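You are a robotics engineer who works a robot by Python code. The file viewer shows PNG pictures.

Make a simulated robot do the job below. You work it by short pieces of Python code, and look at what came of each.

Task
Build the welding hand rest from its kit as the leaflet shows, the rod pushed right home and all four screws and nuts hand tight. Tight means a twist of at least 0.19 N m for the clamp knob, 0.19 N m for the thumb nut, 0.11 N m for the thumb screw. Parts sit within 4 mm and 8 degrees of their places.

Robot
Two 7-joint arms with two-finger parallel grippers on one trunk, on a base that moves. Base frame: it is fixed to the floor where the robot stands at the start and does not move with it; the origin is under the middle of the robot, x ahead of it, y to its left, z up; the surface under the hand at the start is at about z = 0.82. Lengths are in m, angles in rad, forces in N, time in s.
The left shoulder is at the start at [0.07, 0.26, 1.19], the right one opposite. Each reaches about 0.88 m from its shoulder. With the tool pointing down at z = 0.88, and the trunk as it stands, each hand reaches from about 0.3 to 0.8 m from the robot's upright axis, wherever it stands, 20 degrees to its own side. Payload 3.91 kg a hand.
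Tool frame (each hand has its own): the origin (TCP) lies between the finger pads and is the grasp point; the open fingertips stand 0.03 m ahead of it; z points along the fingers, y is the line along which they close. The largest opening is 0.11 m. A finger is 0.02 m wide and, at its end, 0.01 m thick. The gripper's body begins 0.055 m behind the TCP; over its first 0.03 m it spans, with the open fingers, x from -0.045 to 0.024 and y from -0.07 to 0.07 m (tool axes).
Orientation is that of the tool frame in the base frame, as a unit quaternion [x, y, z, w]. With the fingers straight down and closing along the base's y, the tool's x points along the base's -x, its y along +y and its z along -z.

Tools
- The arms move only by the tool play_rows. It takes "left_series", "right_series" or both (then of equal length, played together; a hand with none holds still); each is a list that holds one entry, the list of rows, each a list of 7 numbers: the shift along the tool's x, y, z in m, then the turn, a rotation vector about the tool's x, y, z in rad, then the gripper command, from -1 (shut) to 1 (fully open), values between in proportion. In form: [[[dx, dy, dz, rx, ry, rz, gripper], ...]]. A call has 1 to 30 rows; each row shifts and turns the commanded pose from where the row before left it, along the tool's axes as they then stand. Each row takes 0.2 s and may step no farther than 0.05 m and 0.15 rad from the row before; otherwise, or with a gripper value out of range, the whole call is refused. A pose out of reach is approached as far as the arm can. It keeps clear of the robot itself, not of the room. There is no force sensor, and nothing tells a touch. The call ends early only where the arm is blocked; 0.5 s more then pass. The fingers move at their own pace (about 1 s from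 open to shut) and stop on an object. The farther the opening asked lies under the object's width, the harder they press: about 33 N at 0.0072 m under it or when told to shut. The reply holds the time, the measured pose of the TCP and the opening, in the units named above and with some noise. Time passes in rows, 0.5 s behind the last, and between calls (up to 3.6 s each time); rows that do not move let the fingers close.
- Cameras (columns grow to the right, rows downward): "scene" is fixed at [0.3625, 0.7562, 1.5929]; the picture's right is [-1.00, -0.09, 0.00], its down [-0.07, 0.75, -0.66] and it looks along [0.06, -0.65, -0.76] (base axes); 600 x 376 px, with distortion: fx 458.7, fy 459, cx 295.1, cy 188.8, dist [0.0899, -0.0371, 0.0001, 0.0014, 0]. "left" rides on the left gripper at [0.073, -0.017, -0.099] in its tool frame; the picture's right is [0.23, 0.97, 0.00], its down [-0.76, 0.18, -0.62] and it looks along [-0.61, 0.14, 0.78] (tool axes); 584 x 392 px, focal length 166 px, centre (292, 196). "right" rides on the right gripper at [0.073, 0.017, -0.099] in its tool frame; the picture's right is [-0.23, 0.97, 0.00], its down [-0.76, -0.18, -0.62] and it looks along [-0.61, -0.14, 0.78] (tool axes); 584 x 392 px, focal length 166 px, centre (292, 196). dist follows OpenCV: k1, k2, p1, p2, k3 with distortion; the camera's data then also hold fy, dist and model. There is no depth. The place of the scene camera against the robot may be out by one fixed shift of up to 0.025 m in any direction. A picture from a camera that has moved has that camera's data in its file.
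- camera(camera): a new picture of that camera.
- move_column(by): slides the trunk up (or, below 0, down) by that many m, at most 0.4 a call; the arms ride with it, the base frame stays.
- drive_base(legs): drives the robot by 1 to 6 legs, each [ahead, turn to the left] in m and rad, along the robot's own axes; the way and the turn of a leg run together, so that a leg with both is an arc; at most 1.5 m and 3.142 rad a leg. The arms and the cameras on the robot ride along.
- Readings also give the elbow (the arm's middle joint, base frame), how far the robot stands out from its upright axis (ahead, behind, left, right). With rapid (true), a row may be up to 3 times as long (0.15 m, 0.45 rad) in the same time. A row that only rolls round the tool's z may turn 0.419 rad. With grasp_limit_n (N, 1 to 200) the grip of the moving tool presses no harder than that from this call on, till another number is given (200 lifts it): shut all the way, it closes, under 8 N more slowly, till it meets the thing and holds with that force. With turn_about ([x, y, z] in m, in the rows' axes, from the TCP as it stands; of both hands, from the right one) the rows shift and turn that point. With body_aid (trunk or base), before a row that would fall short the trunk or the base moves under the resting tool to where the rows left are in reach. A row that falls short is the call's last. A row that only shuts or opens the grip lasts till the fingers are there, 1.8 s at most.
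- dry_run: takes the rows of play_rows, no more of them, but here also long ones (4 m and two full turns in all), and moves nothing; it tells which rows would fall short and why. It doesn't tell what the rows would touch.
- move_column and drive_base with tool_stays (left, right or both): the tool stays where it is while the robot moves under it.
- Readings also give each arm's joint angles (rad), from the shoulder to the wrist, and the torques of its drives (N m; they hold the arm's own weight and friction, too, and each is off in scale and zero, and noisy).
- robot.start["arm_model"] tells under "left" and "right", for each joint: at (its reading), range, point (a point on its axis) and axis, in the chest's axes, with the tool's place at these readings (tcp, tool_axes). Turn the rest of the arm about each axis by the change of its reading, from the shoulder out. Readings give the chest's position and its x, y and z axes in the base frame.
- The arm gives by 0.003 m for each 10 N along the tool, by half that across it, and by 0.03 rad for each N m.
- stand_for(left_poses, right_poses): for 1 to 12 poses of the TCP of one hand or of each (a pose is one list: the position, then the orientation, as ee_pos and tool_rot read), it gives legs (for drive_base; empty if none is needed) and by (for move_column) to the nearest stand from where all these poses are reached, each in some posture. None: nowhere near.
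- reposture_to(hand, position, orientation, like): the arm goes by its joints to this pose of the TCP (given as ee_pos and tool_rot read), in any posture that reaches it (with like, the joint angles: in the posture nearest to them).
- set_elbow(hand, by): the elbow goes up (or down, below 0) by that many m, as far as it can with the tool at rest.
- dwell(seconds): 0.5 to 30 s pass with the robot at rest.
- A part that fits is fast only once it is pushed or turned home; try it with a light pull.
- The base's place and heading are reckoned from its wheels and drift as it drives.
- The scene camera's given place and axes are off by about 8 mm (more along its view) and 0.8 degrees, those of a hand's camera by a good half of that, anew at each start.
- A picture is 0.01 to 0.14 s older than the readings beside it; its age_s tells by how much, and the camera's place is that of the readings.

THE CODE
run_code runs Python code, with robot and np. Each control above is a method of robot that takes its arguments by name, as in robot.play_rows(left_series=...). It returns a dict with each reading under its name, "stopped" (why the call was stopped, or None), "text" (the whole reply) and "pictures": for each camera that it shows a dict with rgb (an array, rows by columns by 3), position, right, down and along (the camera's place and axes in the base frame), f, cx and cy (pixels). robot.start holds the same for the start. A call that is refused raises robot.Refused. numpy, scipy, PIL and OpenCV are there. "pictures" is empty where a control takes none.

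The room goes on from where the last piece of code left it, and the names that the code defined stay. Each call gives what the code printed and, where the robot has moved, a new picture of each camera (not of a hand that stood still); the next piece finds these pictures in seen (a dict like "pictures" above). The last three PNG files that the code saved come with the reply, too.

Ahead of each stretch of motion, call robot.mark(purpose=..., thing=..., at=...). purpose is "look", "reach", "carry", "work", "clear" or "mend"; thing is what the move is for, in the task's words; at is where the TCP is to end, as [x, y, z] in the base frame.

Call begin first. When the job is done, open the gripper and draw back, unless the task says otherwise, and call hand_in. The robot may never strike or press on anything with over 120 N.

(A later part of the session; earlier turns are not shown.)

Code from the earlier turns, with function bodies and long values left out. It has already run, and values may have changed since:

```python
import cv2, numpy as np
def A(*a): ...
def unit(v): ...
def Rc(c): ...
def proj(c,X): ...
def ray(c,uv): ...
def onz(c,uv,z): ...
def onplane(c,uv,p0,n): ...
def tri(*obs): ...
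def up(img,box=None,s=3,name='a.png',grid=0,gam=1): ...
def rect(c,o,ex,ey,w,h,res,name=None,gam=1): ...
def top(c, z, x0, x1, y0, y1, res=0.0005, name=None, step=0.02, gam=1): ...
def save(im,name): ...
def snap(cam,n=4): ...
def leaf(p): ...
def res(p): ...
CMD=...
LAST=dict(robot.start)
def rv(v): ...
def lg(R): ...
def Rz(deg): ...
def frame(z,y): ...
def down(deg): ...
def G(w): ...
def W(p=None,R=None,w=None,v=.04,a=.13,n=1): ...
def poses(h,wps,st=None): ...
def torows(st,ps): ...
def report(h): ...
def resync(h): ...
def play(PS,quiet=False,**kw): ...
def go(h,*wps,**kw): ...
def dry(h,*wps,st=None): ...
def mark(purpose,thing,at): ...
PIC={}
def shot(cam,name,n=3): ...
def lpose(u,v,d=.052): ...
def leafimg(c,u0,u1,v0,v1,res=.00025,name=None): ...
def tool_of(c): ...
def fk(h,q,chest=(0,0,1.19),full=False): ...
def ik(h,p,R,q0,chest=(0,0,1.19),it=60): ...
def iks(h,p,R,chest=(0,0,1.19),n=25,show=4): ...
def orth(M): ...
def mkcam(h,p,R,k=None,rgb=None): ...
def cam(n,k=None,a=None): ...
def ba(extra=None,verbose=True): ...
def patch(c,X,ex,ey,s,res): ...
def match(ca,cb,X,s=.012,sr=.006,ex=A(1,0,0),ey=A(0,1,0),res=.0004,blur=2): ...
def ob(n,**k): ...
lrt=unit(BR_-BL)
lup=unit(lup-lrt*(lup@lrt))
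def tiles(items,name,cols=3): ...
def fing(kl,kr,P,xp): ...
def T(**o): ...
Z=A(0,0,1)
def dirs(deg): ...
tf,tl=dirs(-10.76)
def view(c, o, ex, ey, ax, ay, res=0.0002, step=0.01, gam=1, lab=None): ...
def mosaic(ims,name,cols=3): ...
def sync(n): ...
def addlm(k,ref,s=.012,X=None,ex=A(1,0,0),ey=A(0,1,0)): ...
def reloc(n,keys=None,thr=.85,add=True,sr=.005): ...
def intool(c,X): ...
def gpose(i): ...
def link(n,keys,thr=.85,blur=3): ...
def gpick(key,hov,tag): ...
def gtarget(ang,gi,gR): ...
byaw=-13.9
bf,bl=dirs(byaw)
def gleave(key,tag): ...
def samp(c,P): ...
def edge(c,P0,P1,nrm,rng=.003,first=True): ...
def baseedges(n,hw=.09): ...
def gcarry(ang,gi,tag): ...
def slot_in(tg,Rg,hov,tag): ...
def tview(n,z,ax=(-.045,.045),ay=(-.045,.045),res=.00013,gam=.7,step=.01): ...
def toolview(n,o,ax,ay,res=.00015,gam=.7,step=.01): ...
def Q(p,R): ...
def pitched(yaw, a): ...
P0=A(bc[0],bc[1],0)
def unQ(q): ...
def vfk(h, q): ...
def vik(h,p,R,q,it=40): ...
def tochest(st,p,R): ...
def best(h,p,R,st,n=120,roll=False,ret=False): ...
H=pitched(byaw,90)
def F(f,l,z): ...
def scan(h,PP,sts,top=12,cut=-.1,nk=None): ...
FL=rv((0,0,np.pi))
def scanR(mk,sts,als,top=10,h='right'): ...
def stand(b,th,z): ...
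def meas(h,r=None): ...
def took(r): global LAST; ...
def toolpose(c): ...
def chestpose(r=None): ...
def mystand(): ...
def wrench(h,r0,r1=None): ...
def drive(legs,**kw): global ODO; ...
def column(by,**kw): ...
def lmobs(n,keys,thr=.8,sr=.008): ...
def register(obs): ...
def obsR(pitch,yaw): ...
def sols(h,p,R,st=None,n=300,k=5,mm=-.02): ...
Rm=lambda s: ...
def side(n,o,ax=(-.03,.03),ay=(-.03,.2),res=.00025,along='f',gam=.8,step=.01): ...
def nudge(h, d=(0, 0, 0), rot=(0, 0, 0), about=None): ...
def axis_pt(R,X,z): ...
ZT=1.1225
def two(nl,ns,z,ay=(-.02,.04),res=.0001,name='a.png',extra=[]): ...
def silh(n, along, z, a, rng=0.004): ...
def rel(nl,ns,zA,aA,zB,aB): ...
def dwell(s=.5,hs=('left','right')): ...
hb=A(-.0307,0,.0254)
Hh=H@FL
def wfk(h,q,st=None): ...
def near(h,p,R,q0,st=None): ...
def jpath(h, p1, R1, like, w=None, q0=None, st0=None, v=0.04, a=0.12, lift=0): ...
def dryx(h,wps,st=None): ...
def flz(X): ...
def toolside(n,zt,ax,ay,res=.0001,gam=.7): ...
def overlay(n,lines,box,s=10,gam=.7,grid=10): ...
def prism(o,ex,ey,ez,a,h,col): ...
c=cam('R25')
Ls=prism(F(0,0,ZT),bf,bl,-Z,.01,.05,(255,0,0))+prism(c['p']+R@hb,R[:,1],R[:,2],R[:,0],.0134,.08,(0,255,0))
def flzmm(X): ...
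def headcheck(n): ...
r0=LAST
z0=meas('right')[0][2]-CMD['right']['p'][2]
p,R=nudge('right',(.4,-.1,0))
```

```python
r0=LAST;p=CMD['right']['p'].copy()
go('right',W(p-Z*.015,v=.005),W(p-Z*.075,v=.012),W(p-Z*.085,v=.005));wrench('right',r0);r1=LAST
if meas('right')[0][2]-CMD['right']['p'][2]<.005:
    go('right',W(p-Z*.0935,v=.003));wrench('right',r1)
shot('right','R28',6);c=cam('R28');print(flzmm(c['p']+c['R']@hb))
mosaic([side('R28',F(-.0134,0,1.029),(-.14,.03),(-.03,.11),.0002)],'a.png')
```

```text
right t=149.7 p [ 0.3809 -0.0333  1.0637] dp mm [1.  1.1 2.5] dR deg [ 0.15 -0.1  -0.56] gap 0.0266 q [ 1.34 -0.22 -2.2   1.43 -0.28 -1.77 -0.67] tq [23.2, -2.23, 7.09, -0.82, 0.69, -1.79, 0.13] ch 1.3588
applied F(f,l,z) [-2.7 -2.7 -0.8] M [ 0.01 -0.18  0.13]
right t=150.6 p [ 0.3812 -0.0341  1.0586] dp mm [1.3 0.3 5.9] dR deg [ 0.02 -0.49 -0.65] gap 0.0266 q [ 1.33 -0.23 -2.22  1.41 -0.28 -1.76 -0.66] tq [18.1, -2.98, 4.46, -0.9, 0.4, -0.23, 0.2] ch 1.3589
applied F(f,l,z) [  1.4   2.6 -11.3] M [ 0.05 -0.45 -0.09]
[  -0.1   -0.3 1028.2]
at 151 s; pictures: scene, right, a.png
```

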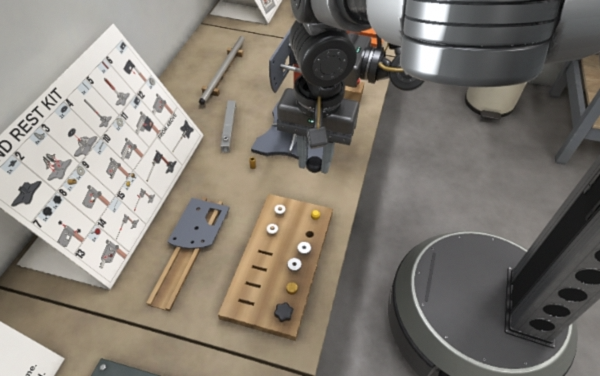

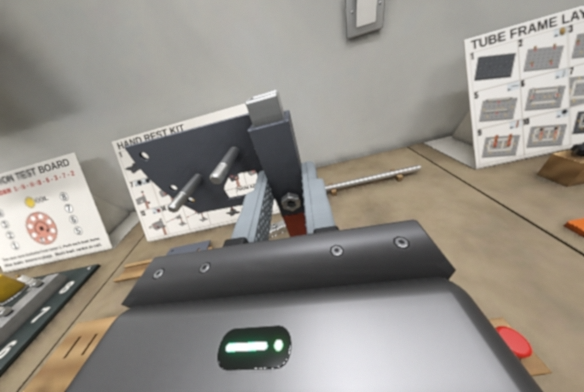

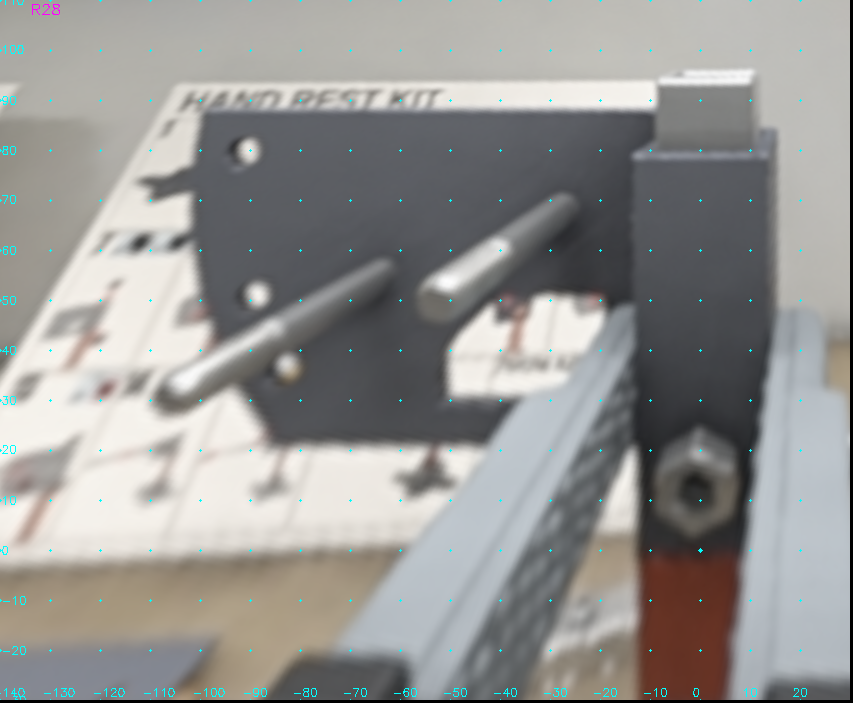

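```python
p=CMD['right']['p']+Z*.003;mark('clear','head plate',p-bf*.07)
go('right',W(p,w=.04,n=3),W(p-bf*.045,v=.015),quiet=True)
shot('right','R29',6)
RO2=pitched(byaw+90,90)@FL;pO2=F(-.072,-.115,1.044)
sols('right',pO2,RO2)
j,q1=jpath('right',pO2,RO2,[.9,.3,-1.4,1.6,0,.5,-1.8],w=.01);print(q1,[flz(k['p']) for k in j])
dryx('right',j)
wR=[W(F(-.085,-.07,1.055),Hh@rv(.25*lg(Hh.T@RO2)),w=.01),W(pO2,RO2)];dryx('right',wR)
Rc1=down(byaw+180);phc=F(0,0,ZT+.0335+.022)
sols('left',phc,Rc1)
wL=[W(F(-.02,.2,1.2),down(byaw+230)),W(phc+Z*.02+bl*.03,Rc1),W(phc+Z*.01,v=.02),W(phc,v=.006)];dryx('left',wL+[W(phc-Z*.025)])
```

```text
m -0.02 [ 0.58  0.14 -0.17  1.11 -1.48  0.2  -3.02] elbow z 1.07
  m 0.43 [ 0.73  0.46 -0.96  1.35 -0.69  0.64 -2.57] elbow z 1.11
  m 0.73 [ 0.91  0.55 -1.41  1.4  -0.17  0.71 -2.27] elbow z 1.16
  m 0.90 [ 1.01  0.55 -1.67  1.4   0.11  0.71 -2.1 ] elbow z 1.18
  m 0.58 [ 1.15  0.51 -1.99  1.38  0.48  0.68 -1.89] elbow z 1.21
  m 0.00 [ 1.32  0.32 -2.56  1.25  1.11  0.48 -1.52] elbow z 1.25
[ 0.9669  0.551  -1.5565  1.403  -0.0125  0.7148 -2.1755] [array([-0.062, -0.001,  1.036]), array([-0.055, -0.001,  1.014]), array([-0.051, -0.   ,  0.997]), array([-0.048,  0.001,  0.98 ]), array([-0.046,  0.002,  0.963]), array([-0.046,  0.004,  0.95 ]), array([-0.047,  0.005,  0.941]), array([-0.048,  0.006,  0.935]), array([-0.05 ,  0.005,  0.933]), array([-0.052,  0.003,  0.935]), array([-0.053, -0.   ,  0.94 ]), array([-0.055, -0.007,  0.949]), array([-0.056, -0.016,  0.959]), array([-0.058, -0.028,  0.972]), array([-0.059, -0.041,  0.985]), array([-0.061, -0.056,  1.   ]), array([-0.064, -0.074,  1.015]), array([-0.068, -0.095,  1.03 ]), array([-0.072, -0.115,  1.044])]
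19 every row is in reach
13 right hand would fall short: row 2, 3, 4, 5, 6, 7, 8, 9, 10, 11, 12, 13 (row 2: the arm would meet the robot's body; short by 0.012 m and 0.07 rad; another posture of the arm reaches the last pose; with body_aid the robot looks for a place from which the rows are in reach)
  m -0.02 [ 1.82  0.06 -1.81  1.1  -1.49  0.33 -0.55] elbow z 1.45
  m 0.08 [ 1.87  0.05 -1.93  1.14 -1.39  0.42 -0.5 ] elbow z 1.46
  m 0.33 [ 1.98  0.02 -2.18  1.23 -1.13  0.58 -0.36] elbow z 1.50
  m 0.36 [ 1.99  0.01 -2.2   1.24 -1.11  0.59 -0.34] elbow z 1.50
  m 0.20 [ 2.06 -0.03 -2.36  1.3  -0.9   0.68 -0.22] elbow z 1.52
  m 0.06 [ 2.12 -0.07 -2.51  1.34 -0.7   0.73 -0.1 ] elbow z 1.54
18 every row is in reach
at 153 s; pictures: scene, right
```

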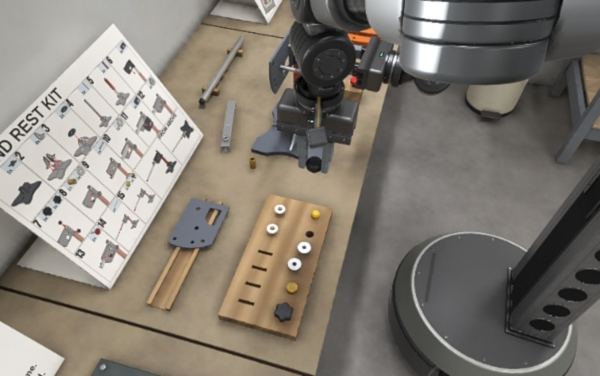

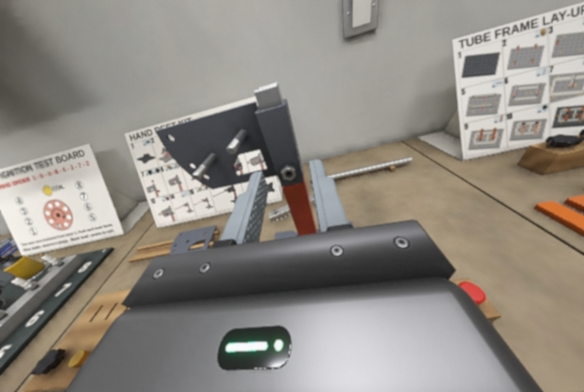

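```python
Rc1=down(byaw+270);cb=A(-.0008,0,.0335);phc=F(0,0,ZT+.024)-Rc1@cb
wL=[W(F(-.03,.2,1.19),Rc1),W(phc+Z*.025+bl*.03),W(phc+Z*.01,v=.02),W(phc,v=.006)];assert dryx('left',wL+[W(phc-Z*.028)])
mark('carry','cap',phc);go('left',*wL)
shot('left','L48');shot('right','R30',6)
mosaic([side('R30',F(0,0,ZT),(-.025,.025),(-.02,.045),.0001,step=.005),side('L48',F(0,0,ZT),(-.025,.025),(-.02,.045),.0001,'l',step=.005),view('L48',F(0,0,ZT),bf,bl,(-.025,.025),(-.03,.035),.0001,.005,.7)],'a.png')
c=cam('L48');print(flzmm(c['p']+c['R']@cb))
```

```text
15 every row is in reach
left t=156.4 p [ 0.4076 -0.0367  1.181 ] dp mm [2.3 2.  1. ] dR deg [0.02 0.16 0.21] gap 0.0264 q [ 1.96  0.04 -2.11  1.21 -1.22  0.55  1.17] tq [23.65, 2.18, 3.9, -5.73, 0.4, -0.27, -0.19] ch 1.3609
[   2.     3.3 1148.4]
at 156 s; pictures: scene, right, left, a.png
```

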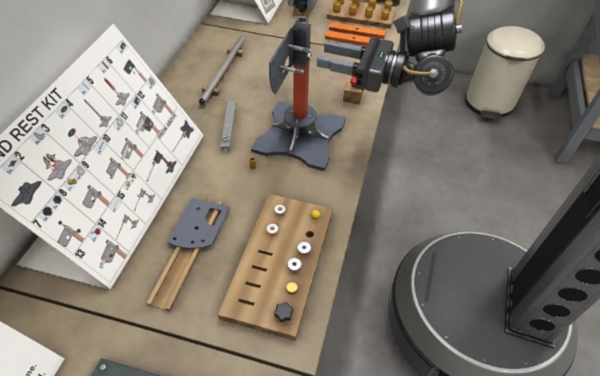

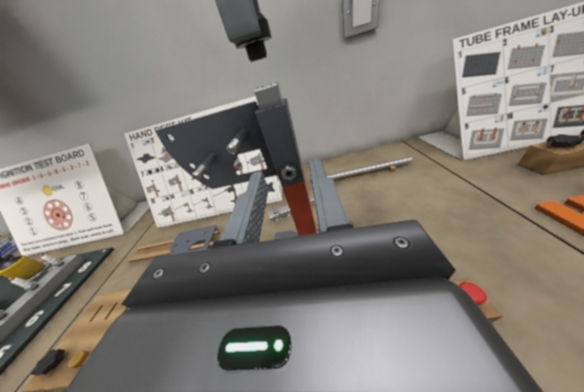

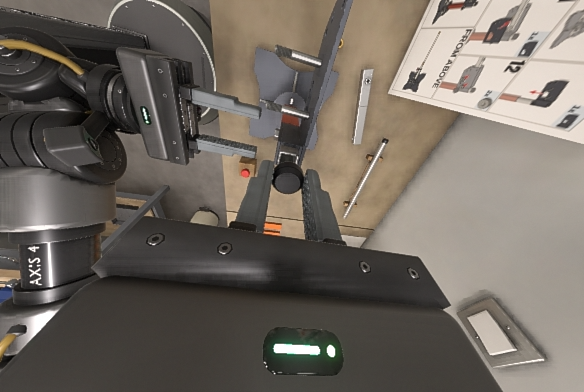

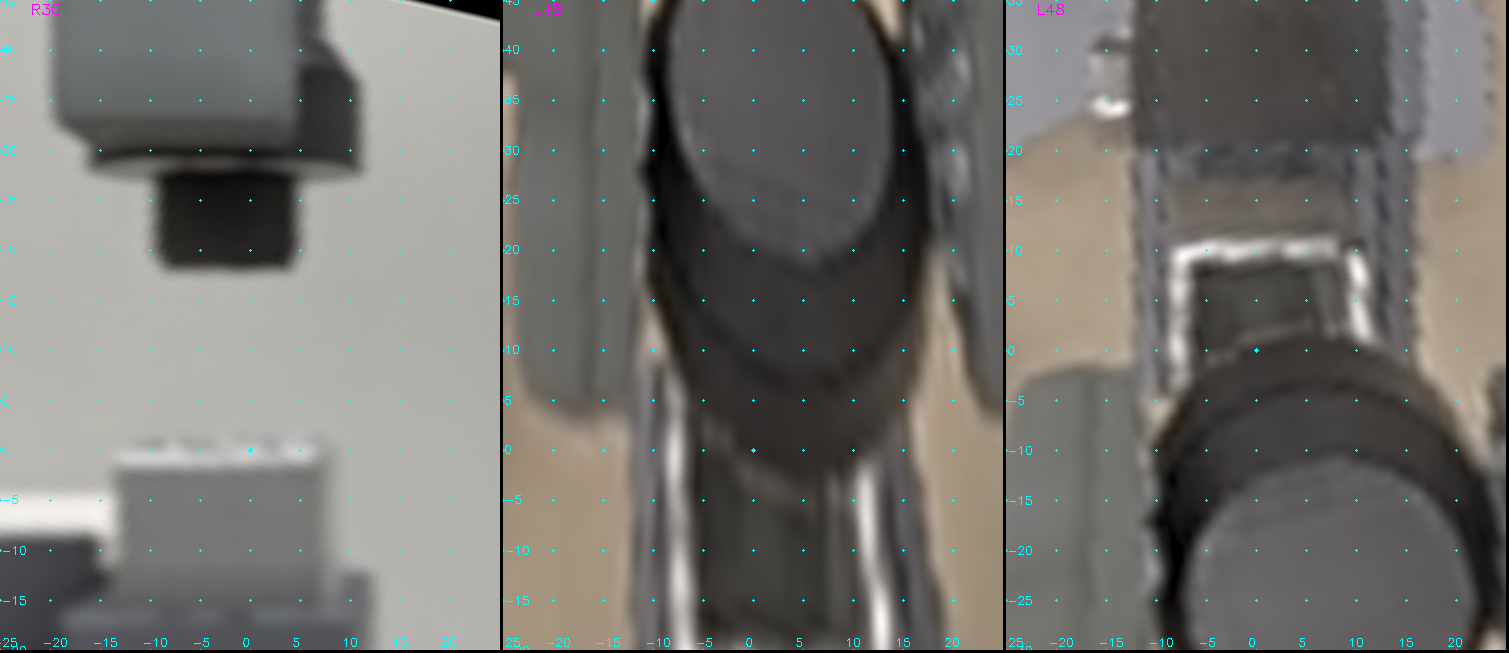

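```python
r0=LAST;z0=meas('left')[0][2]-CMD['left']['p'][2]
p,R=nudge('left',(-.5,0,0));mark('work','cap',p-Z*.028)
go('left',W(p-Z*.014,v=.005),W(p-Z*.023,v=.0025));wrench('left',r0)
shot('right','R31',4);e=meas('left')[0][2]-CMD['left']['p'][2]-z0
ims=[side('R31',F(0,0,ZT),(-.025,.025),(-.02,.03),.00012,step=.005)]
if e<.003:
    go('left',W(p-Z*.033,v=.0025));wrench('left',r0)
    shot('right','R32',4);ims.append(side('R32',F(0,0,ZT),(-.025,.025),(-.02,.03),.00012,step=.005))
mosaic(ims,'a.png')
```

```text
left t=158.1 p [ 0.4061 -0.037   1.1613] dp mm [1.3 1.6 4.3] dR deg [0.   0.   0.21] gap 0.0264 q [ 1.92  0.04 -2.1   1.22 -1.2   0.51  1.18] tq [21.64, 1.39, 3.86, -5.42, 0.54, -0.32, -0.16] ch 1.3608
applied F(f,l,z) [ 0.4 -1.3 -3.6] M [ 0.08 -0.03  0.03]
at 158 s; pictures: scene, right, left, a.png
```

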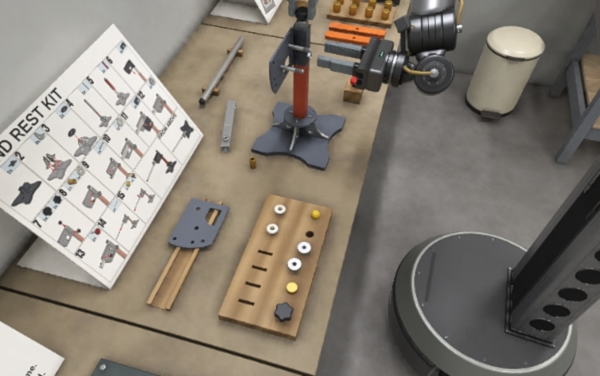

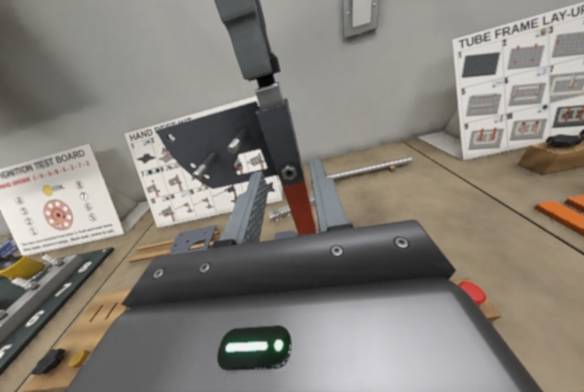

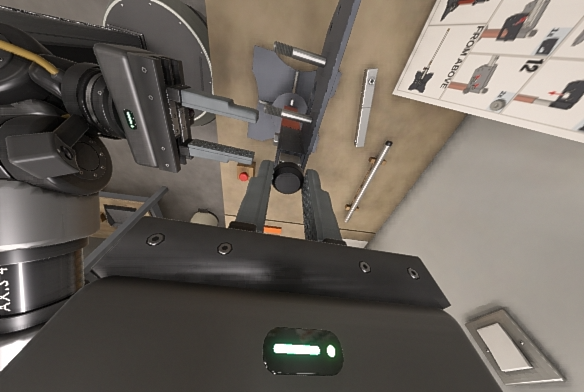

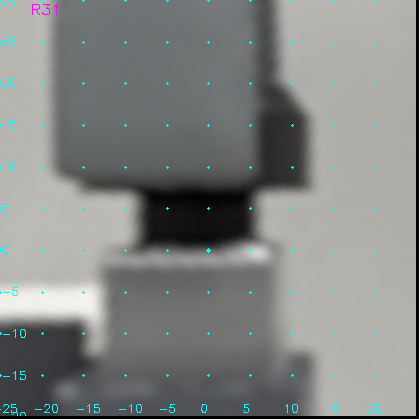

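```python
ims=[]
p=CMD['left']['p']+bl*.0004
for k,dz in enumerate((.005,.010)):
    go('left',W(p-Z*dz,v=.0025));F_=wrench('left',r0)
    shot('right','R32',4);ims.append(side('R32',F(0,0,ZT),(-.025,.025),(-.02,.03),.00012,step=.005))
    if meas('left')[0][2]-CMD['left']['p'][2]-z0>.007:break
mosaic(ims,'a.png')
```

```text
left t=159.0 p [ 0.405  -0.036   1.1581] dp mm [0.1 2.2 6.1] dR deg [-0.18 -0.14  0.3 ] gap 0.0264 q [ 1.92  0.04 -2.1   1.22 -1.2   0.5   1.18] tq [17.93, 0.55, 2.4, -4.73, 0.49, -0.17, -0.21] ch 1.3608
applied F(f,l,z) [  0.3  -1.4 -10.3] M [ 0.13  0.08 -0.01]
left t=159.7 p [ 0.4065 -0.038   1.1534] dp mm [1.6 0.2 6.4] dR deg [-0.18 -0.14  0.3 ] gap 0.0264 q [ 1.91  0.04 -2.1   1.22 -1.19  0.49  1.18] tq [17.29, 1.14, 2.27, -4.2, 0.34, -0.23, -0.07] ch 1.3599
applied F(f,l,z) [ -0.4  -0.8 -11.4] M [ 0.08 -0.04  0.12]
at 160 s; pictures: scene, right, left, a.png
```

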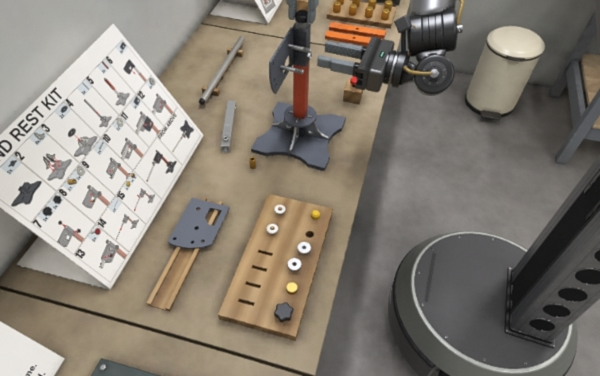

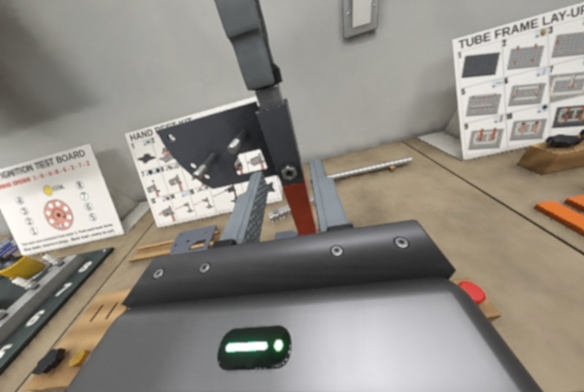

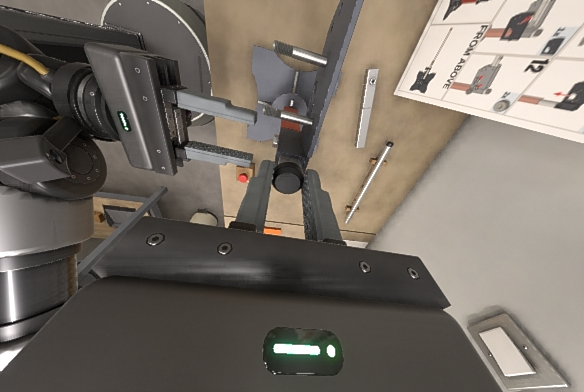

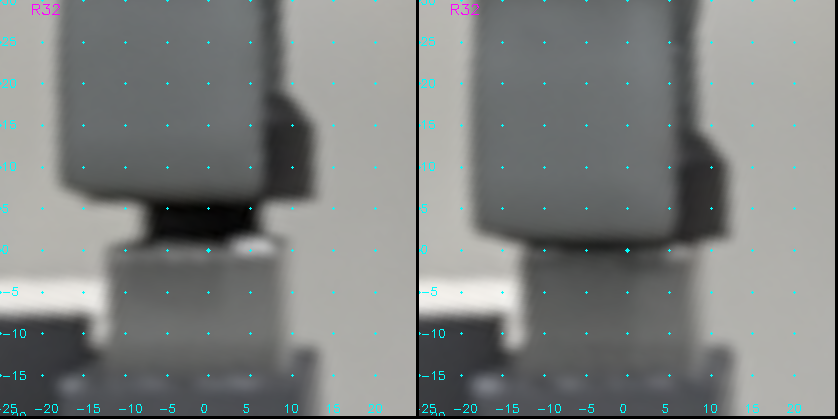

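```python
go('left',W(CMD['left']['p']-Z*.004,v=.002));wrench('left',r0)
shot('right','R33',4);shot('left','L49');mosaic([side('R33',F(0,0,ZT),(-.025,.025),(-.02,.03),.00012,step=.005)],'a.png')
mosaic([view(n,A(.394,.4285,.852),-tl,tf,(-.03,.065),(-.03,.03),.00015) for n in('L2','L1','L0','L7')],'b.png',2)
mosaic([up(PIC['L25']['rgb'],(0,60,130,260),4,None,20,.7),view('Lf2',lpose(.052,.172,0),lrt,lup,(-.025,.02),(-.012,.012),.00008,0)],'c.png')
```

```text
left t=160.3 p [ 0.4051 -0.0357  1.1541] dp mm [ 0.2  2.5 11.1] dR deg [-0.18 -0.14  0.46] gap 0.0264 q [ 1.91  0.04 -2.1   1.22 -1.19  0.49  1.18] tq [13.72, -0.02, 0.4, -2.91, 0.43, -0.27, -0.16] ch 1.3604
applied F(f,l,z) [ -0.6  -1.2 -18.7] M [ 0.24 -0.11  0.03]
at 160 s; pictures: scene, right, a.png, b.png, c.png
```

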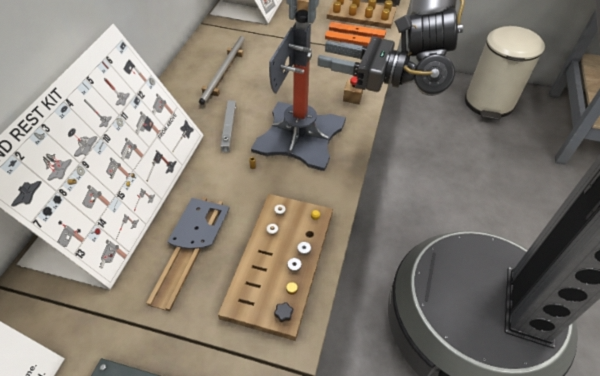

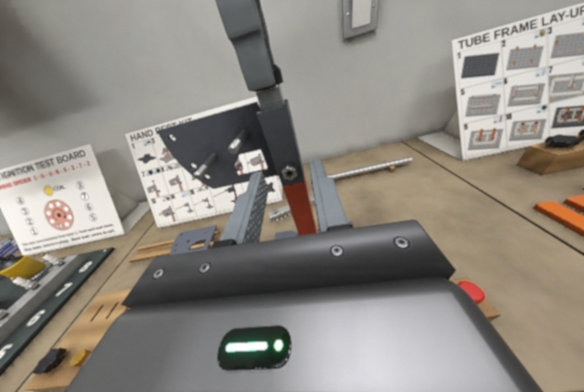

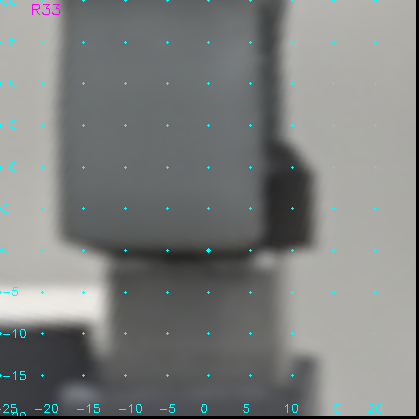

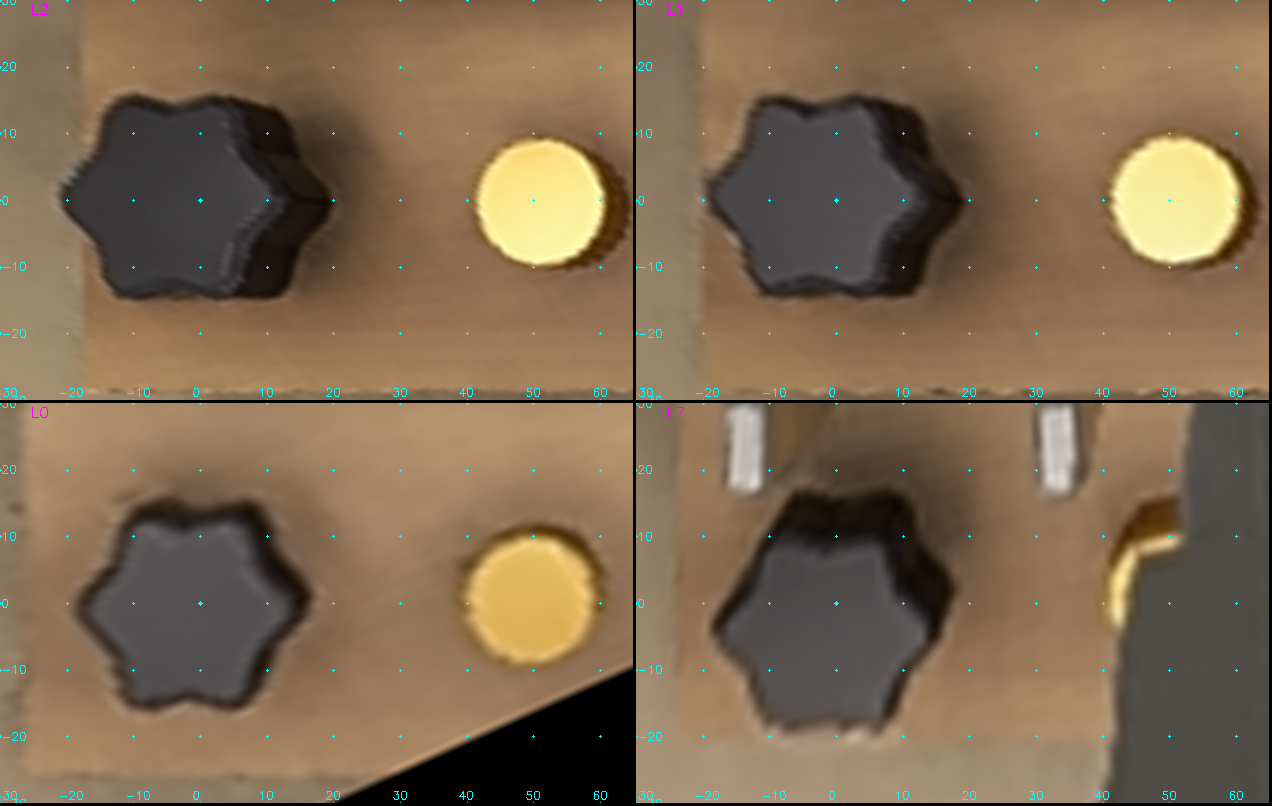

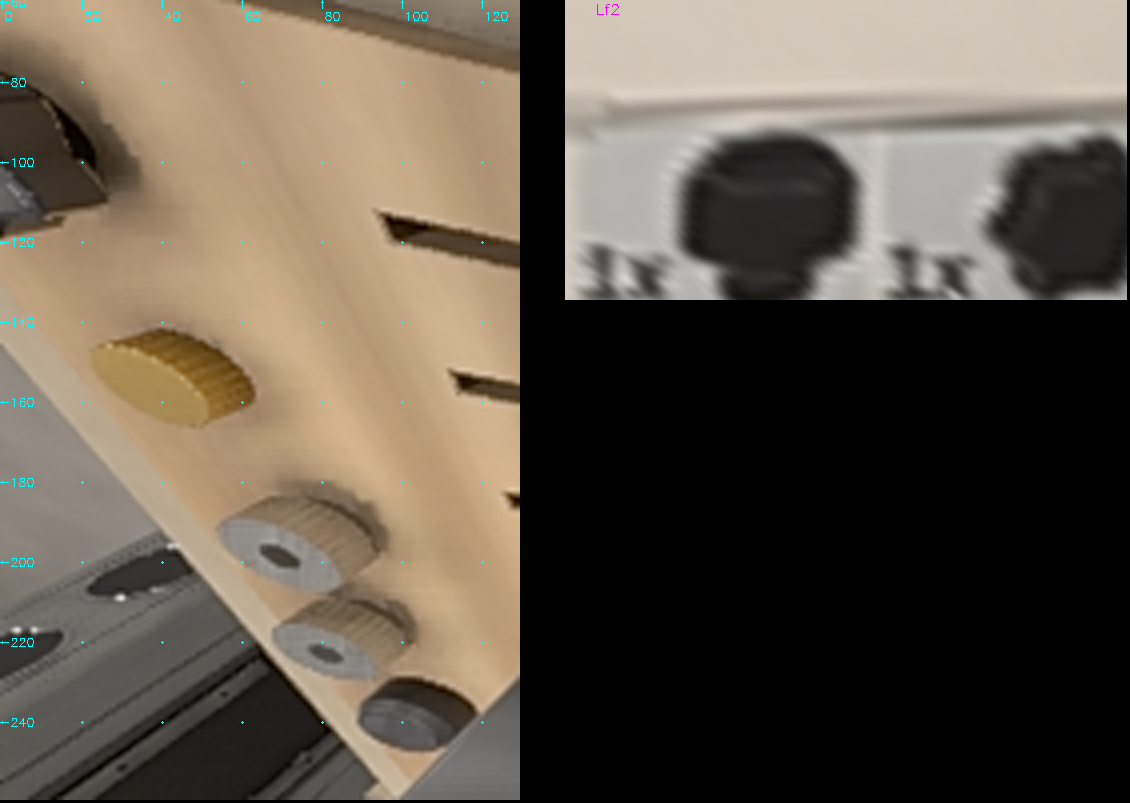

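```python
def bend(h,q):
    p,R,P,_=vfk(h,np.atleast_2d(q));u=P[:,4]-P[:,3];u/=np.linalg.norm(u,axis=1)[:,None];return np.degrees(np.arccos((u*R[:,:,2]).sum(1)))
def lowbend(h,p,R,st,n=150,mm=.12):
    q,m,P=best(h,p,R,st,n,roll=True,ret=True);ok=m>mm
    if not ok.any():return None
    b=bend(h,q);b[~ok]=999;i=b.argmin();return b[i],m[i],q[i],P[i,3]
st=mystand();print(st)
tests={'knob':F(-.075,0,1.046),'piv':F(-.07,.04,1.087),'low':F(-.07,.085,1.071),'pivS':F(-.02,.04,1.087)}
for b,y,th,z in [(0,0,0,1.36),(0,0,0,1.43),(0,0,0,1.28),(0,0,-15,1.36),(0,0,-15,1.43),(.06,0,-15,1.36),(.06,0,-15,1.43),(.06,0,0,1.36),(.06,0,0,1.43),(0,-.12,0,1.36),(0,-.12,0,1.43),(0,-.2,0,1.36),(-.05,-.15,0,1.43),(0,0,-30,1.43)]:
    o=A(st[0],st[1],0)-bf*b+bl*y;s=(o[0],o[1],st[2]+th,z);print((b,y,th,z),end=' ')
    for k,p in tests.items():
        r=lowbend('left',p,H,s,100);print(k,'--' if r is None else '%.0f/%.2f'%r[:2],end='  ')
        if k=='knob' and r:kq=r
    r=lowbend('left',tests['knob'],H,s,100);print('' if r is None else (np.round(r[2],2),np.round(r[3],2)))
```

```text
(np.float64(-0.21029291044238654), np.float64(0.02207071785790652), np.float64(-13.622023349337852), np.float64(1.3604))
(0, 0, 0, 1.36) knob 51/0.16  piv 48/0.25  low 31/0.20  pivS 39/0.12  (array([ 0.1 ,  0.07, -0.87,  1.86,  0.9 , -0.29, -0.16]), array([ 0.13,  0.26, -0.38]))
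(0, 0, 0, 1.43) knob 50/0.17  piv 37/0.17  low 22/0.15  pivS 36/0.17  (array([ 0.08,  0.08, -0.88,  1.64,  0.87, -0.12,  0.03]), array([ 0.12,  0.26, -0.38]))
(0, 0, 0, 1.28) knob 67/0.15  piv 60/0.12  low 60/0.16  pivS 48/0.12  (array([ 0.27,  0.09, -1.03,  2.06,  1.18, -0.5 , -0.37]), array([ 0.19,  0.27, -0.36]))
(0, 0, -15, 1.36) knob 45/0.16  piv 40/0.18  low 29/0.22  pivS 37/0.18  (array([-0.14,  0.05, -0.52,  2.06,  0.8 , -0.22, -0.26]), array([ 0.04,  0.26, -0.38]))
(0, 0, -15, 1.43) knob 46/0.22  piv 33/0.16  low 20/0.14  pivS 29/0.15  (array([-0.16,  0.08, -0.53,  1.83,  0.79, -0.05, -0.07]), array([ 0.04,  0.27, -0.38]))
(0.06, 0, -15, 1.36) knob 41/0.16  piv 35/0.15  low 23/0.14  pivS 32/0.17  (array([-0.02,  0.04, -0.43,  1.93,  0.71, -0.27, -0.19]), array([ 0.09,  0.26, -0.38]))
(0.06, 0, -15, 1.43) knob 36/0.12  piv 28/0.15  low 20/0.22  pivS 24/0.13  (array([-0.05,  0.02, -0.38,  1.71,  0.64, -0.07, -0.06]), array([ 0.08,  0.25, -0.38]))
(0.06, 0, 0, 1.36) knob 49/0.15  piv 39/0.14  low 27/0.14  pivS 29/0.13  (array([ 0.24,  0.06, -0.85,  1.69,  0.85, -0.32, -0.03]), array([ 0.18,  0.26, -0.36]))
(0.06, 0, 0, 1.43) knob 48/0.15  piv 36/0.16  low 24/0.20  pivS 34/0.17  (array([ 0.23,  0.06, -0.88,  1.47,  0.84, -0.16,  0.15]), array([ 0.17,  0.26, -0.36]))
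(0, -0.12, 0, 1.36) knob 26/0.36  piv 19/0.21  low 15/0.36  pivS 18/0.16  (array([-0.09,  0.14, -0.4 ,  2.01,  0.43, -0.31, -0.04]), array([ 0.06,  0.3 , -0.38]))
(0, -0.12, 0, 1.43) knob 19/0.27  piv 5/0.13  low 5/0.21  pivS 11/0.30  (array([-0.13,  0.09, -0.33,  1.8 ,  0.33, -0.09,  0.01]), array([ 0.05,  0.28, -0.38]))
(0, -0.2, 0, 1.36) knob 10/0.27  piv 17/0.41  low 11/0.49  pivS 17/0.54  (array([-0.15,  0.06,  0.04,  2.03, -0.03, -0.3 ,  0.08]), array([ 0.04,  0.28, -0.38]))
(-0.05, -0.15, 0, 1.43) knob 15/0.30  piv 7/0.34  low 3/0.33  pivS 5/0.19  (array([-0.28,  0.11, -0.23,  1.92,  0.25, -0.06,  0.02]), array([-0.01,  0.29, -0.37]))
(0, 0, -30, 1.43) knob 59/0.15  piv --  low --  pivS 44/0.30  (array([-0.3 ,  0.21, -0.48,  1.96,  1.04, -0.05, -0.01]), array([-0.01,  0.32, -0.36]))
at 160 s; pictures: none, as the robot has not moved
```

```python
pR=CMD['right']['p'].copy()
w1=[W(pR-bl*.06+Z*.0,w=.01)]
for name,wR in(('cart',w1+[W(pO2,RO2,a=.12)]),):
    dryx('right',wR)
s1=dict(CMD['right'],p=pR-bl*.07)
for lift in(.04,.08):
    j,q1=jpath('right',pO2,RO2,[.9,.3,-1.4,1.6,0,.5,-1.8],w=.01,st0=s1,lift=lift)
    print([flz(k['p']+k['R'][:,2]*.03) for k in j[::3]]);dryx('right',[W(s1['p'],w=.01)]+j)
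kc=A(.394,.4285,.8575)+tl*.001+tf*.0003
for yw in(79.24,259.24):print(yw);sols('left',kc+Z*.05,down(yw),k=3)
```

```text
16 right hand would fall short: row 3, 4, 5, 6, 7, 8, 9, 10, 11, 12, 13, 14, 15, 16 (row 3: the arm would meet the robot's body; short by 0.002 m and 0.052 rad; another posture of the arm reaches the last pose; with body_aid the robot looks for a place from which the rows are in reach)
[array([-0.034, -0.067,  1.036]), array([-0.027, -0.049,  0.989]), array([-0.034, -0.024,  0.96 ]), array([-0.046, -0.004,  0.958]), array([-0.054, -0.005,  0.98 ]), array([-0.061, -0.034,  1.013]), array([-0.072, -0.085,  1.044])]
21 every row is in reach
[array([-0.034, -0.067,  1.042]), array([-0.027, -0.049,  1.012]), array([-0.034, -0.024,  0.996]), array([-0.046, -0.004,  0.998]), array([-0.054, -0.005,  1.013]), array([-0.061, -0.034,  1.03 ]), array([-0.072, -0.085,  1.044])]
21 every row is in reach
79.24
  m 0.13 [ 0.4   0.33  0.29  1.35  0.61 -1.88  0.64] elbow z 1.04
  m 0.06 [ 1.08  1.   -1.42  1.2  -1.23 -0.14 -2.94] elbow z 1.26
  m 0.33 [ 1.49  0.95 -2.23  1.3  -0.85  0.13 -2.67] elbow z 1.32
  m -0.02 [ 1.63  0.86 -2.58  1.34 -0.62  0.23 -2.52] elbow z 1.35
259.24
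  m 0.12 [ 0.4   0.33  0.28  1.34  0.63 -1.88 -2.52] elbow z 1.05
  m 0.26 [ 1.1   1.   -1.47  1.2  -1.21 -0.12  0.21] elbow z 1.26
  m 0.51 [ 1.4   0.98 -2.04  1.28 -0.95  0.07  0.4 ] elbow z 1.31
  m 0.01 [ 1.62  0.87 -2.55  1.34 -0.65  0.22  0.61] elbow z 1.35
at 160 s; pictures: scene
```

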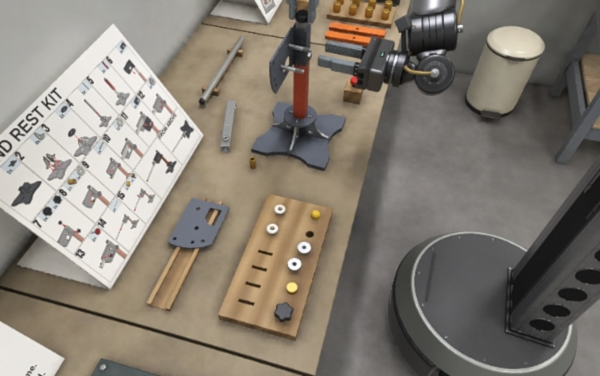

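```python
def bulge(j,vec):
    n=len(j);return [dict(k,p=k['p']+np.array(vec)*np.sin(np.pi*(i+1)/n)) for i,k in enumerate(j)]
def both(wL,wR,check=True,**kw):
    PL=poses('left',wL);PR=poses('right',wR);n=max(len(PL),len(PR));PL+=[PL[-1]]*(n-len(PL));PR+=[PR[-1]]*(n-len(PR))
    if check:
        k=int(np.ceil(n/29));sub=lambda P_:P_[k-1:-1:k]+[P_[-1]]
        t=robot.dry_run(left_series=[torows(CMD['left'],sub(PL))],right_series=[torows(CMD['right'],sub(PR))])['text'];assert 'every row' in t,t
    return play({'left':PL,'right':PR},**kw)
j,q1=jpath('right',pO2,RO2,[.9,.3,-1.4,1.6,0,.5,-1.8],w=.01,st0=s1)
j=bulge(j,Z*.06-bl*.06-bf*.015);print([flz(k['p']+k['R'][:,2]*.03) for k in j[::3]])
wR=[W(s1['p'],w=.01)]+j
p=CMD['left']['p']+Z*.009;mark('clear','cap',p+Z*.04)
go('left',W(p,v=.005),W(w=.045,n=2),quiet=True)
Rk0=down(259.24);mark('reach','clamp knob',kc+Z*.016)
both([W(p+Z*.03,v=.02),W(p+Z*.04+bl*.17,w=.048),W(kc+Z*.11-bl*.03,Rk0),W(kc+Z*.05,v=.025)],wR)
shot('left','L50');shot('right','R34',6);shot('scene','S27',6)
mosaic([view('L50',kc,-tl,tf,(-.03,.03),(-.025,.025),.0001,.005),side('R34',F(0,0,1.028),(-.06,.03),(-.02,.125),.0002,'l')],'a.png')
```

```text
[array([-0.036, -0.076,  1.04 ]), array([-0.036, -0.086,  1.003]), array([-0.048, -0.079,  0.979]), array([-0.061, -0.064,  0.978]), array([-0.067, -0.055,  0.998]), array([-0.069, -0.063,  1.025]), array([-0.072, -0.085,  1.044])]
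left t=166.6 p [0.3937 0.4306 0.9076] dp mm [-0.7  1.2  0.1] dR deg [-0.23  0.1   0.25] gap 0.0475 q [ 1.47  0.98 -2.17  1.32 -0.89  0.11  0.45] tq [16.64, 1.38, 4.74, -3.28, 0.4, -0.33, -0.19] ch 1.357
right t=166.6 p [ 0.3073 -0.1323  1.0455] dp mm [-0.3  1.5  1.5] dR deg [ 0.09 -0.24 -0.49] gap 0.0097 q [ 1.05  0.56 -1.74  1.43  0.2   0.68 -2.05] tq [20.62, 1.87, 7.25, 1.07, 1.37, 0.34, -0.08] ch 1.357
at 167 s; pictures: scene, right, left, a.png
```

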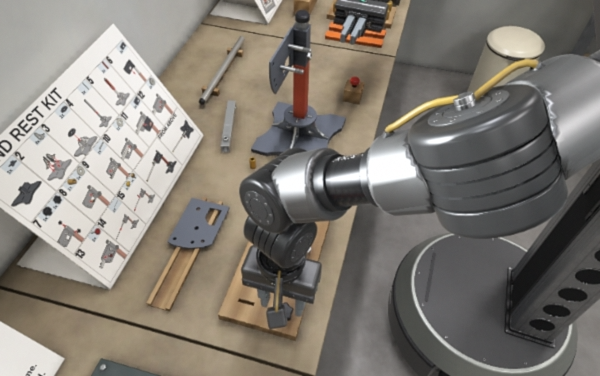

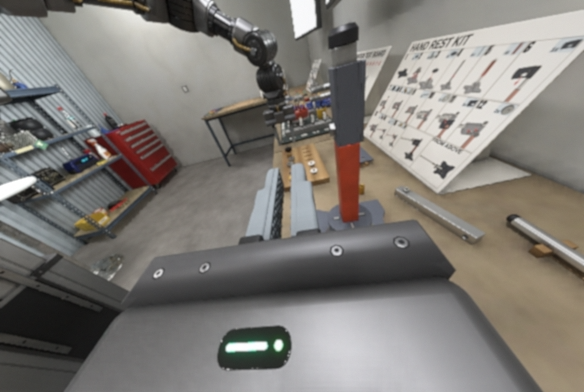

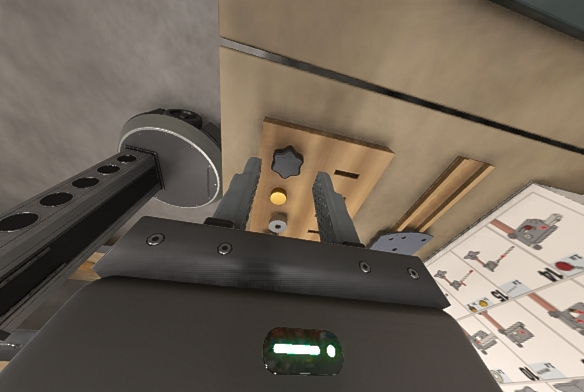

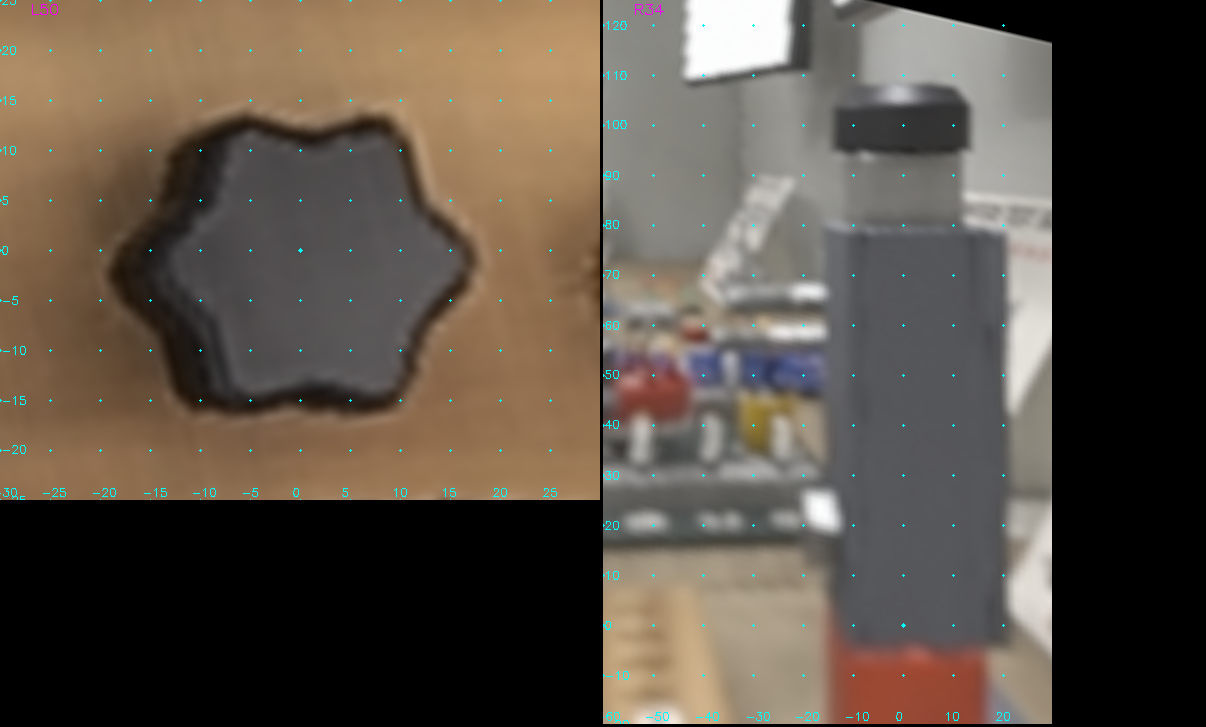

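```python
sync('L50');pg=kc-tl*.0013-tf*.0011;pg[2]=.876
go('left',W(pg+Z*.015,Rk0,w=.042,v=.01),W(pg,v=.008),quiet=True)
go('left',W(w=.015));shot('left','L51')
mark('carry','clamp knob',F(-.09,0,1.046))
go('left',W(pg+Z*.025,v=.008),W(pg+Z*.11-bl*.03,v=.03))
shot('left','L52');shot('scene','S28',6);shot('right','R35',6)
c=cam('L52')
mosaic([tview('L51',.0175,(-.025,.025),(-.025,.025),.0001,step=.005),tview('L52',.0175,(-.025,.025),(-.025,.025),.0001,step=.005),view('S28',c['p'],tf,Z,(-.03,.03),(-.07,0),.00014)],'a.png')
```

```text
sync left [-0.   1.1  0.5] [-0.27  0.08  0.26]
left t=168.5 p [0.3912 0.4277 0.8755] dp mm [-2.  -0.6 -0.5] dR deg [ 0.18  0.15 -0.07] gap 0.0307 q [ 1.39  0.93 -2.16  1.25 -0.83  0.1   0.44] tq [16.66, 2.21, 3.92, -3.39, 0.47, -0.15, -0.11] ch 1.3569
left t=170.7 p [0.385  0.4007 0.9859] dp mm [-1.   1.5 -0.1] dR deg [ 0.18  0.15 -0.07] gap 0.0307 q [ 1.64  1.03 -2.12  1.54 -1.09  0.05  0.56] tq [16.49, -1.23, 5.92, -3.05, 0.47, -0.24, -0.16] ch 1.3596
at 171 s; pictures: scene, right, left, a.png
```

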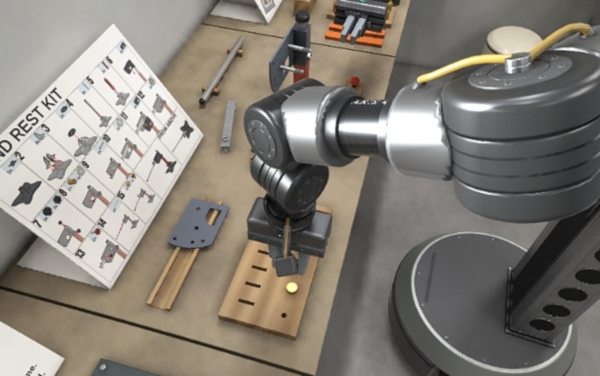

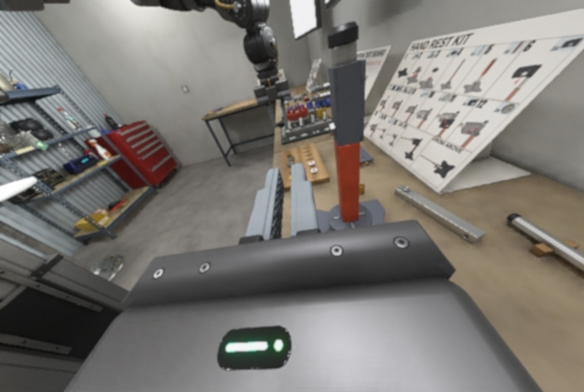

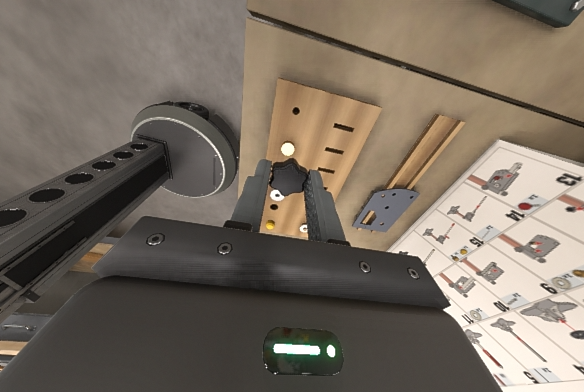

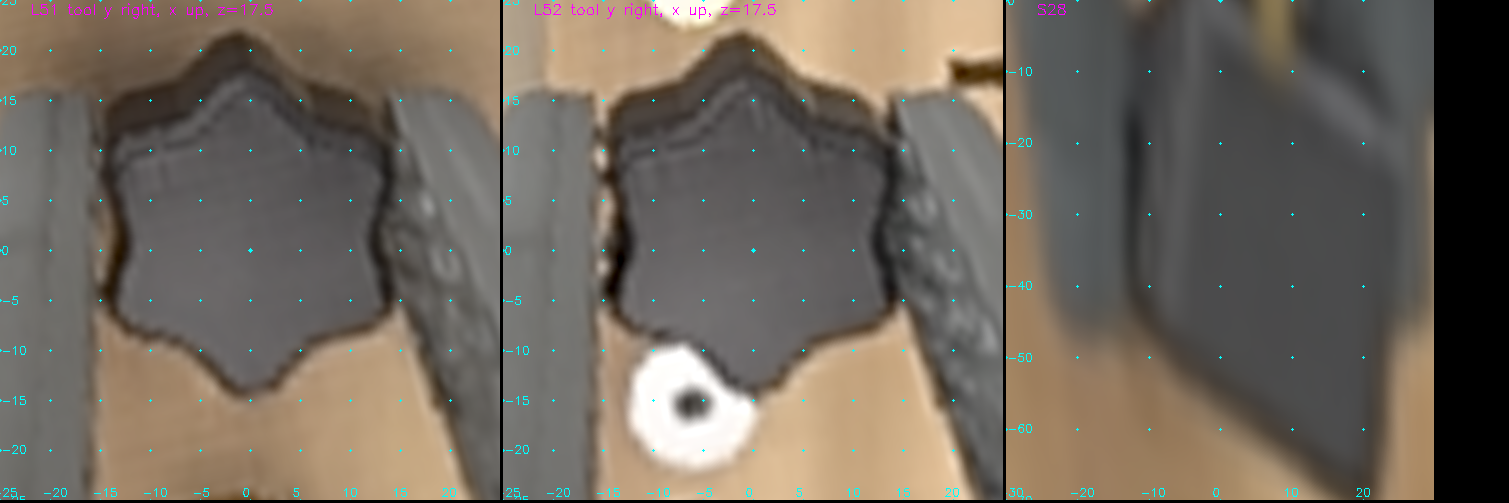

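```python
def Hr(deg): return H@rv((0,0,np.radians(deg)))
QL=[.2,.1,-.95,1.9,1.0,-.35,2.7]
for tgt in(F(-.12,.0,1.046),F(-.12,.1,1.046),F(-.12,.2,1.05)):
    j,q1=jpath('left',tgt,Hr(-160),QL);print(np.round(q1,2),len(j))
    print([list(flz(k['p']+k['R'][:,2]*.055)) for k in j[2::3]])
```

```text
[ 0.06  0.13 -1.02  1.97  1.07 -0.26  2.57] 37
[[np.float64(-0.081), np.float64(0.302), np.float64(0.894)], [np.float64(-0.065), np.float64(0.176), np.float64(0.877)], [np.float64(-0.067), np.float64(0.052), np.float64(0.883)], [np.float64(-0.078), np.float64(-0.051), np.float64(0.912)], [np.float64(-0.087), np.float64(-0.122), np.float64(0.954)], [np.float64(-0.09), np.float64(-0.165), np.float64(1.0)], [np.float64(-0.086), np.float64(-0.181), np.float64(1.039)], [np.float64(-0.076), np.float64(-0.176), np.float64(1.074)], [np.float64(-0.064), np.float64(-0.153), np.float64(1.093)], [np.float64(-0.055), np.float64(-0.117), np.float64(1.097)], [np.float64(-0.052), np.float64(-0.068), np.float64(1.084)], [np.float64(-0.06), np.float64(-0.016), np.float64(1.057)]]
[ 0.03  0.39 -0.94  2.09  1.   -0.33  2.75] 36
[[np.float64(-0.085), np.float64(0.301), np.float64(0.893)], [np.float64(-0.07), np.float64(0.176), np.float64(0.879)], [np.float64(-0.07), np.float64(0.065), np.float64(0.891)], [np.float64(-0.074), np.float64(-0.014), np.float64(0.921)], [np.float64(-0.076), np.float64(-0.065), np.float64(0.957)], [np.float64(-0.073), np.float64(-0.094), np.float64(0.998)], [np.float64(-0.067), np.float64(-0.099), np.float64(1.033)], [np.float64(-0.058), np.float64(-0.086), np.float64(1.059)], [np.float64(-0.05), np.float64(-0.055), np.float64(1.075)], [np.float64(-0.046), np.float64(-0.011), np.float64(1.078)], [np.float64(-0.05), np.float64(0.043), np.float64(1.067)], [np.float64(-0.065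), np.float64(0.1), np.float64(1.046)]]
[-0.    0.68 -0.86  2.13  0.94 -0.35  3.03] 35
[[np.float64(-0.087), np.float64(0.301), np.float64(0.891)], [np.float64(-0.072), np.float64(0.197), np.float64(0.881)], [np.float64(-0.067), np.float64(0.117), np.float64(0.892)], [np.float64(-0.063), np.float64(0.056), np.float64(0.916)], [np.float64(-0.059), np.float64(0.019), np.float64(0.945)], [np.float64(-0.053), np.float64(0.001), np.float64(0.978)], [np.float64(-0.047), np.float64(0.003), np.float64(1.007)], [np.float64(-0.041), np.float64(0.023), np.float64(1.032)], [np.float64(-0.038), np.float64(0.058), np.float64(1.049)], [np.float64(-0.04), np.float64(0.103), np.float64(1.056)], [np.float64(-0.052), np.float64(0.162), np.float64(1.055)]]
at 171 s; pictures: none, as the robot has not moved
```

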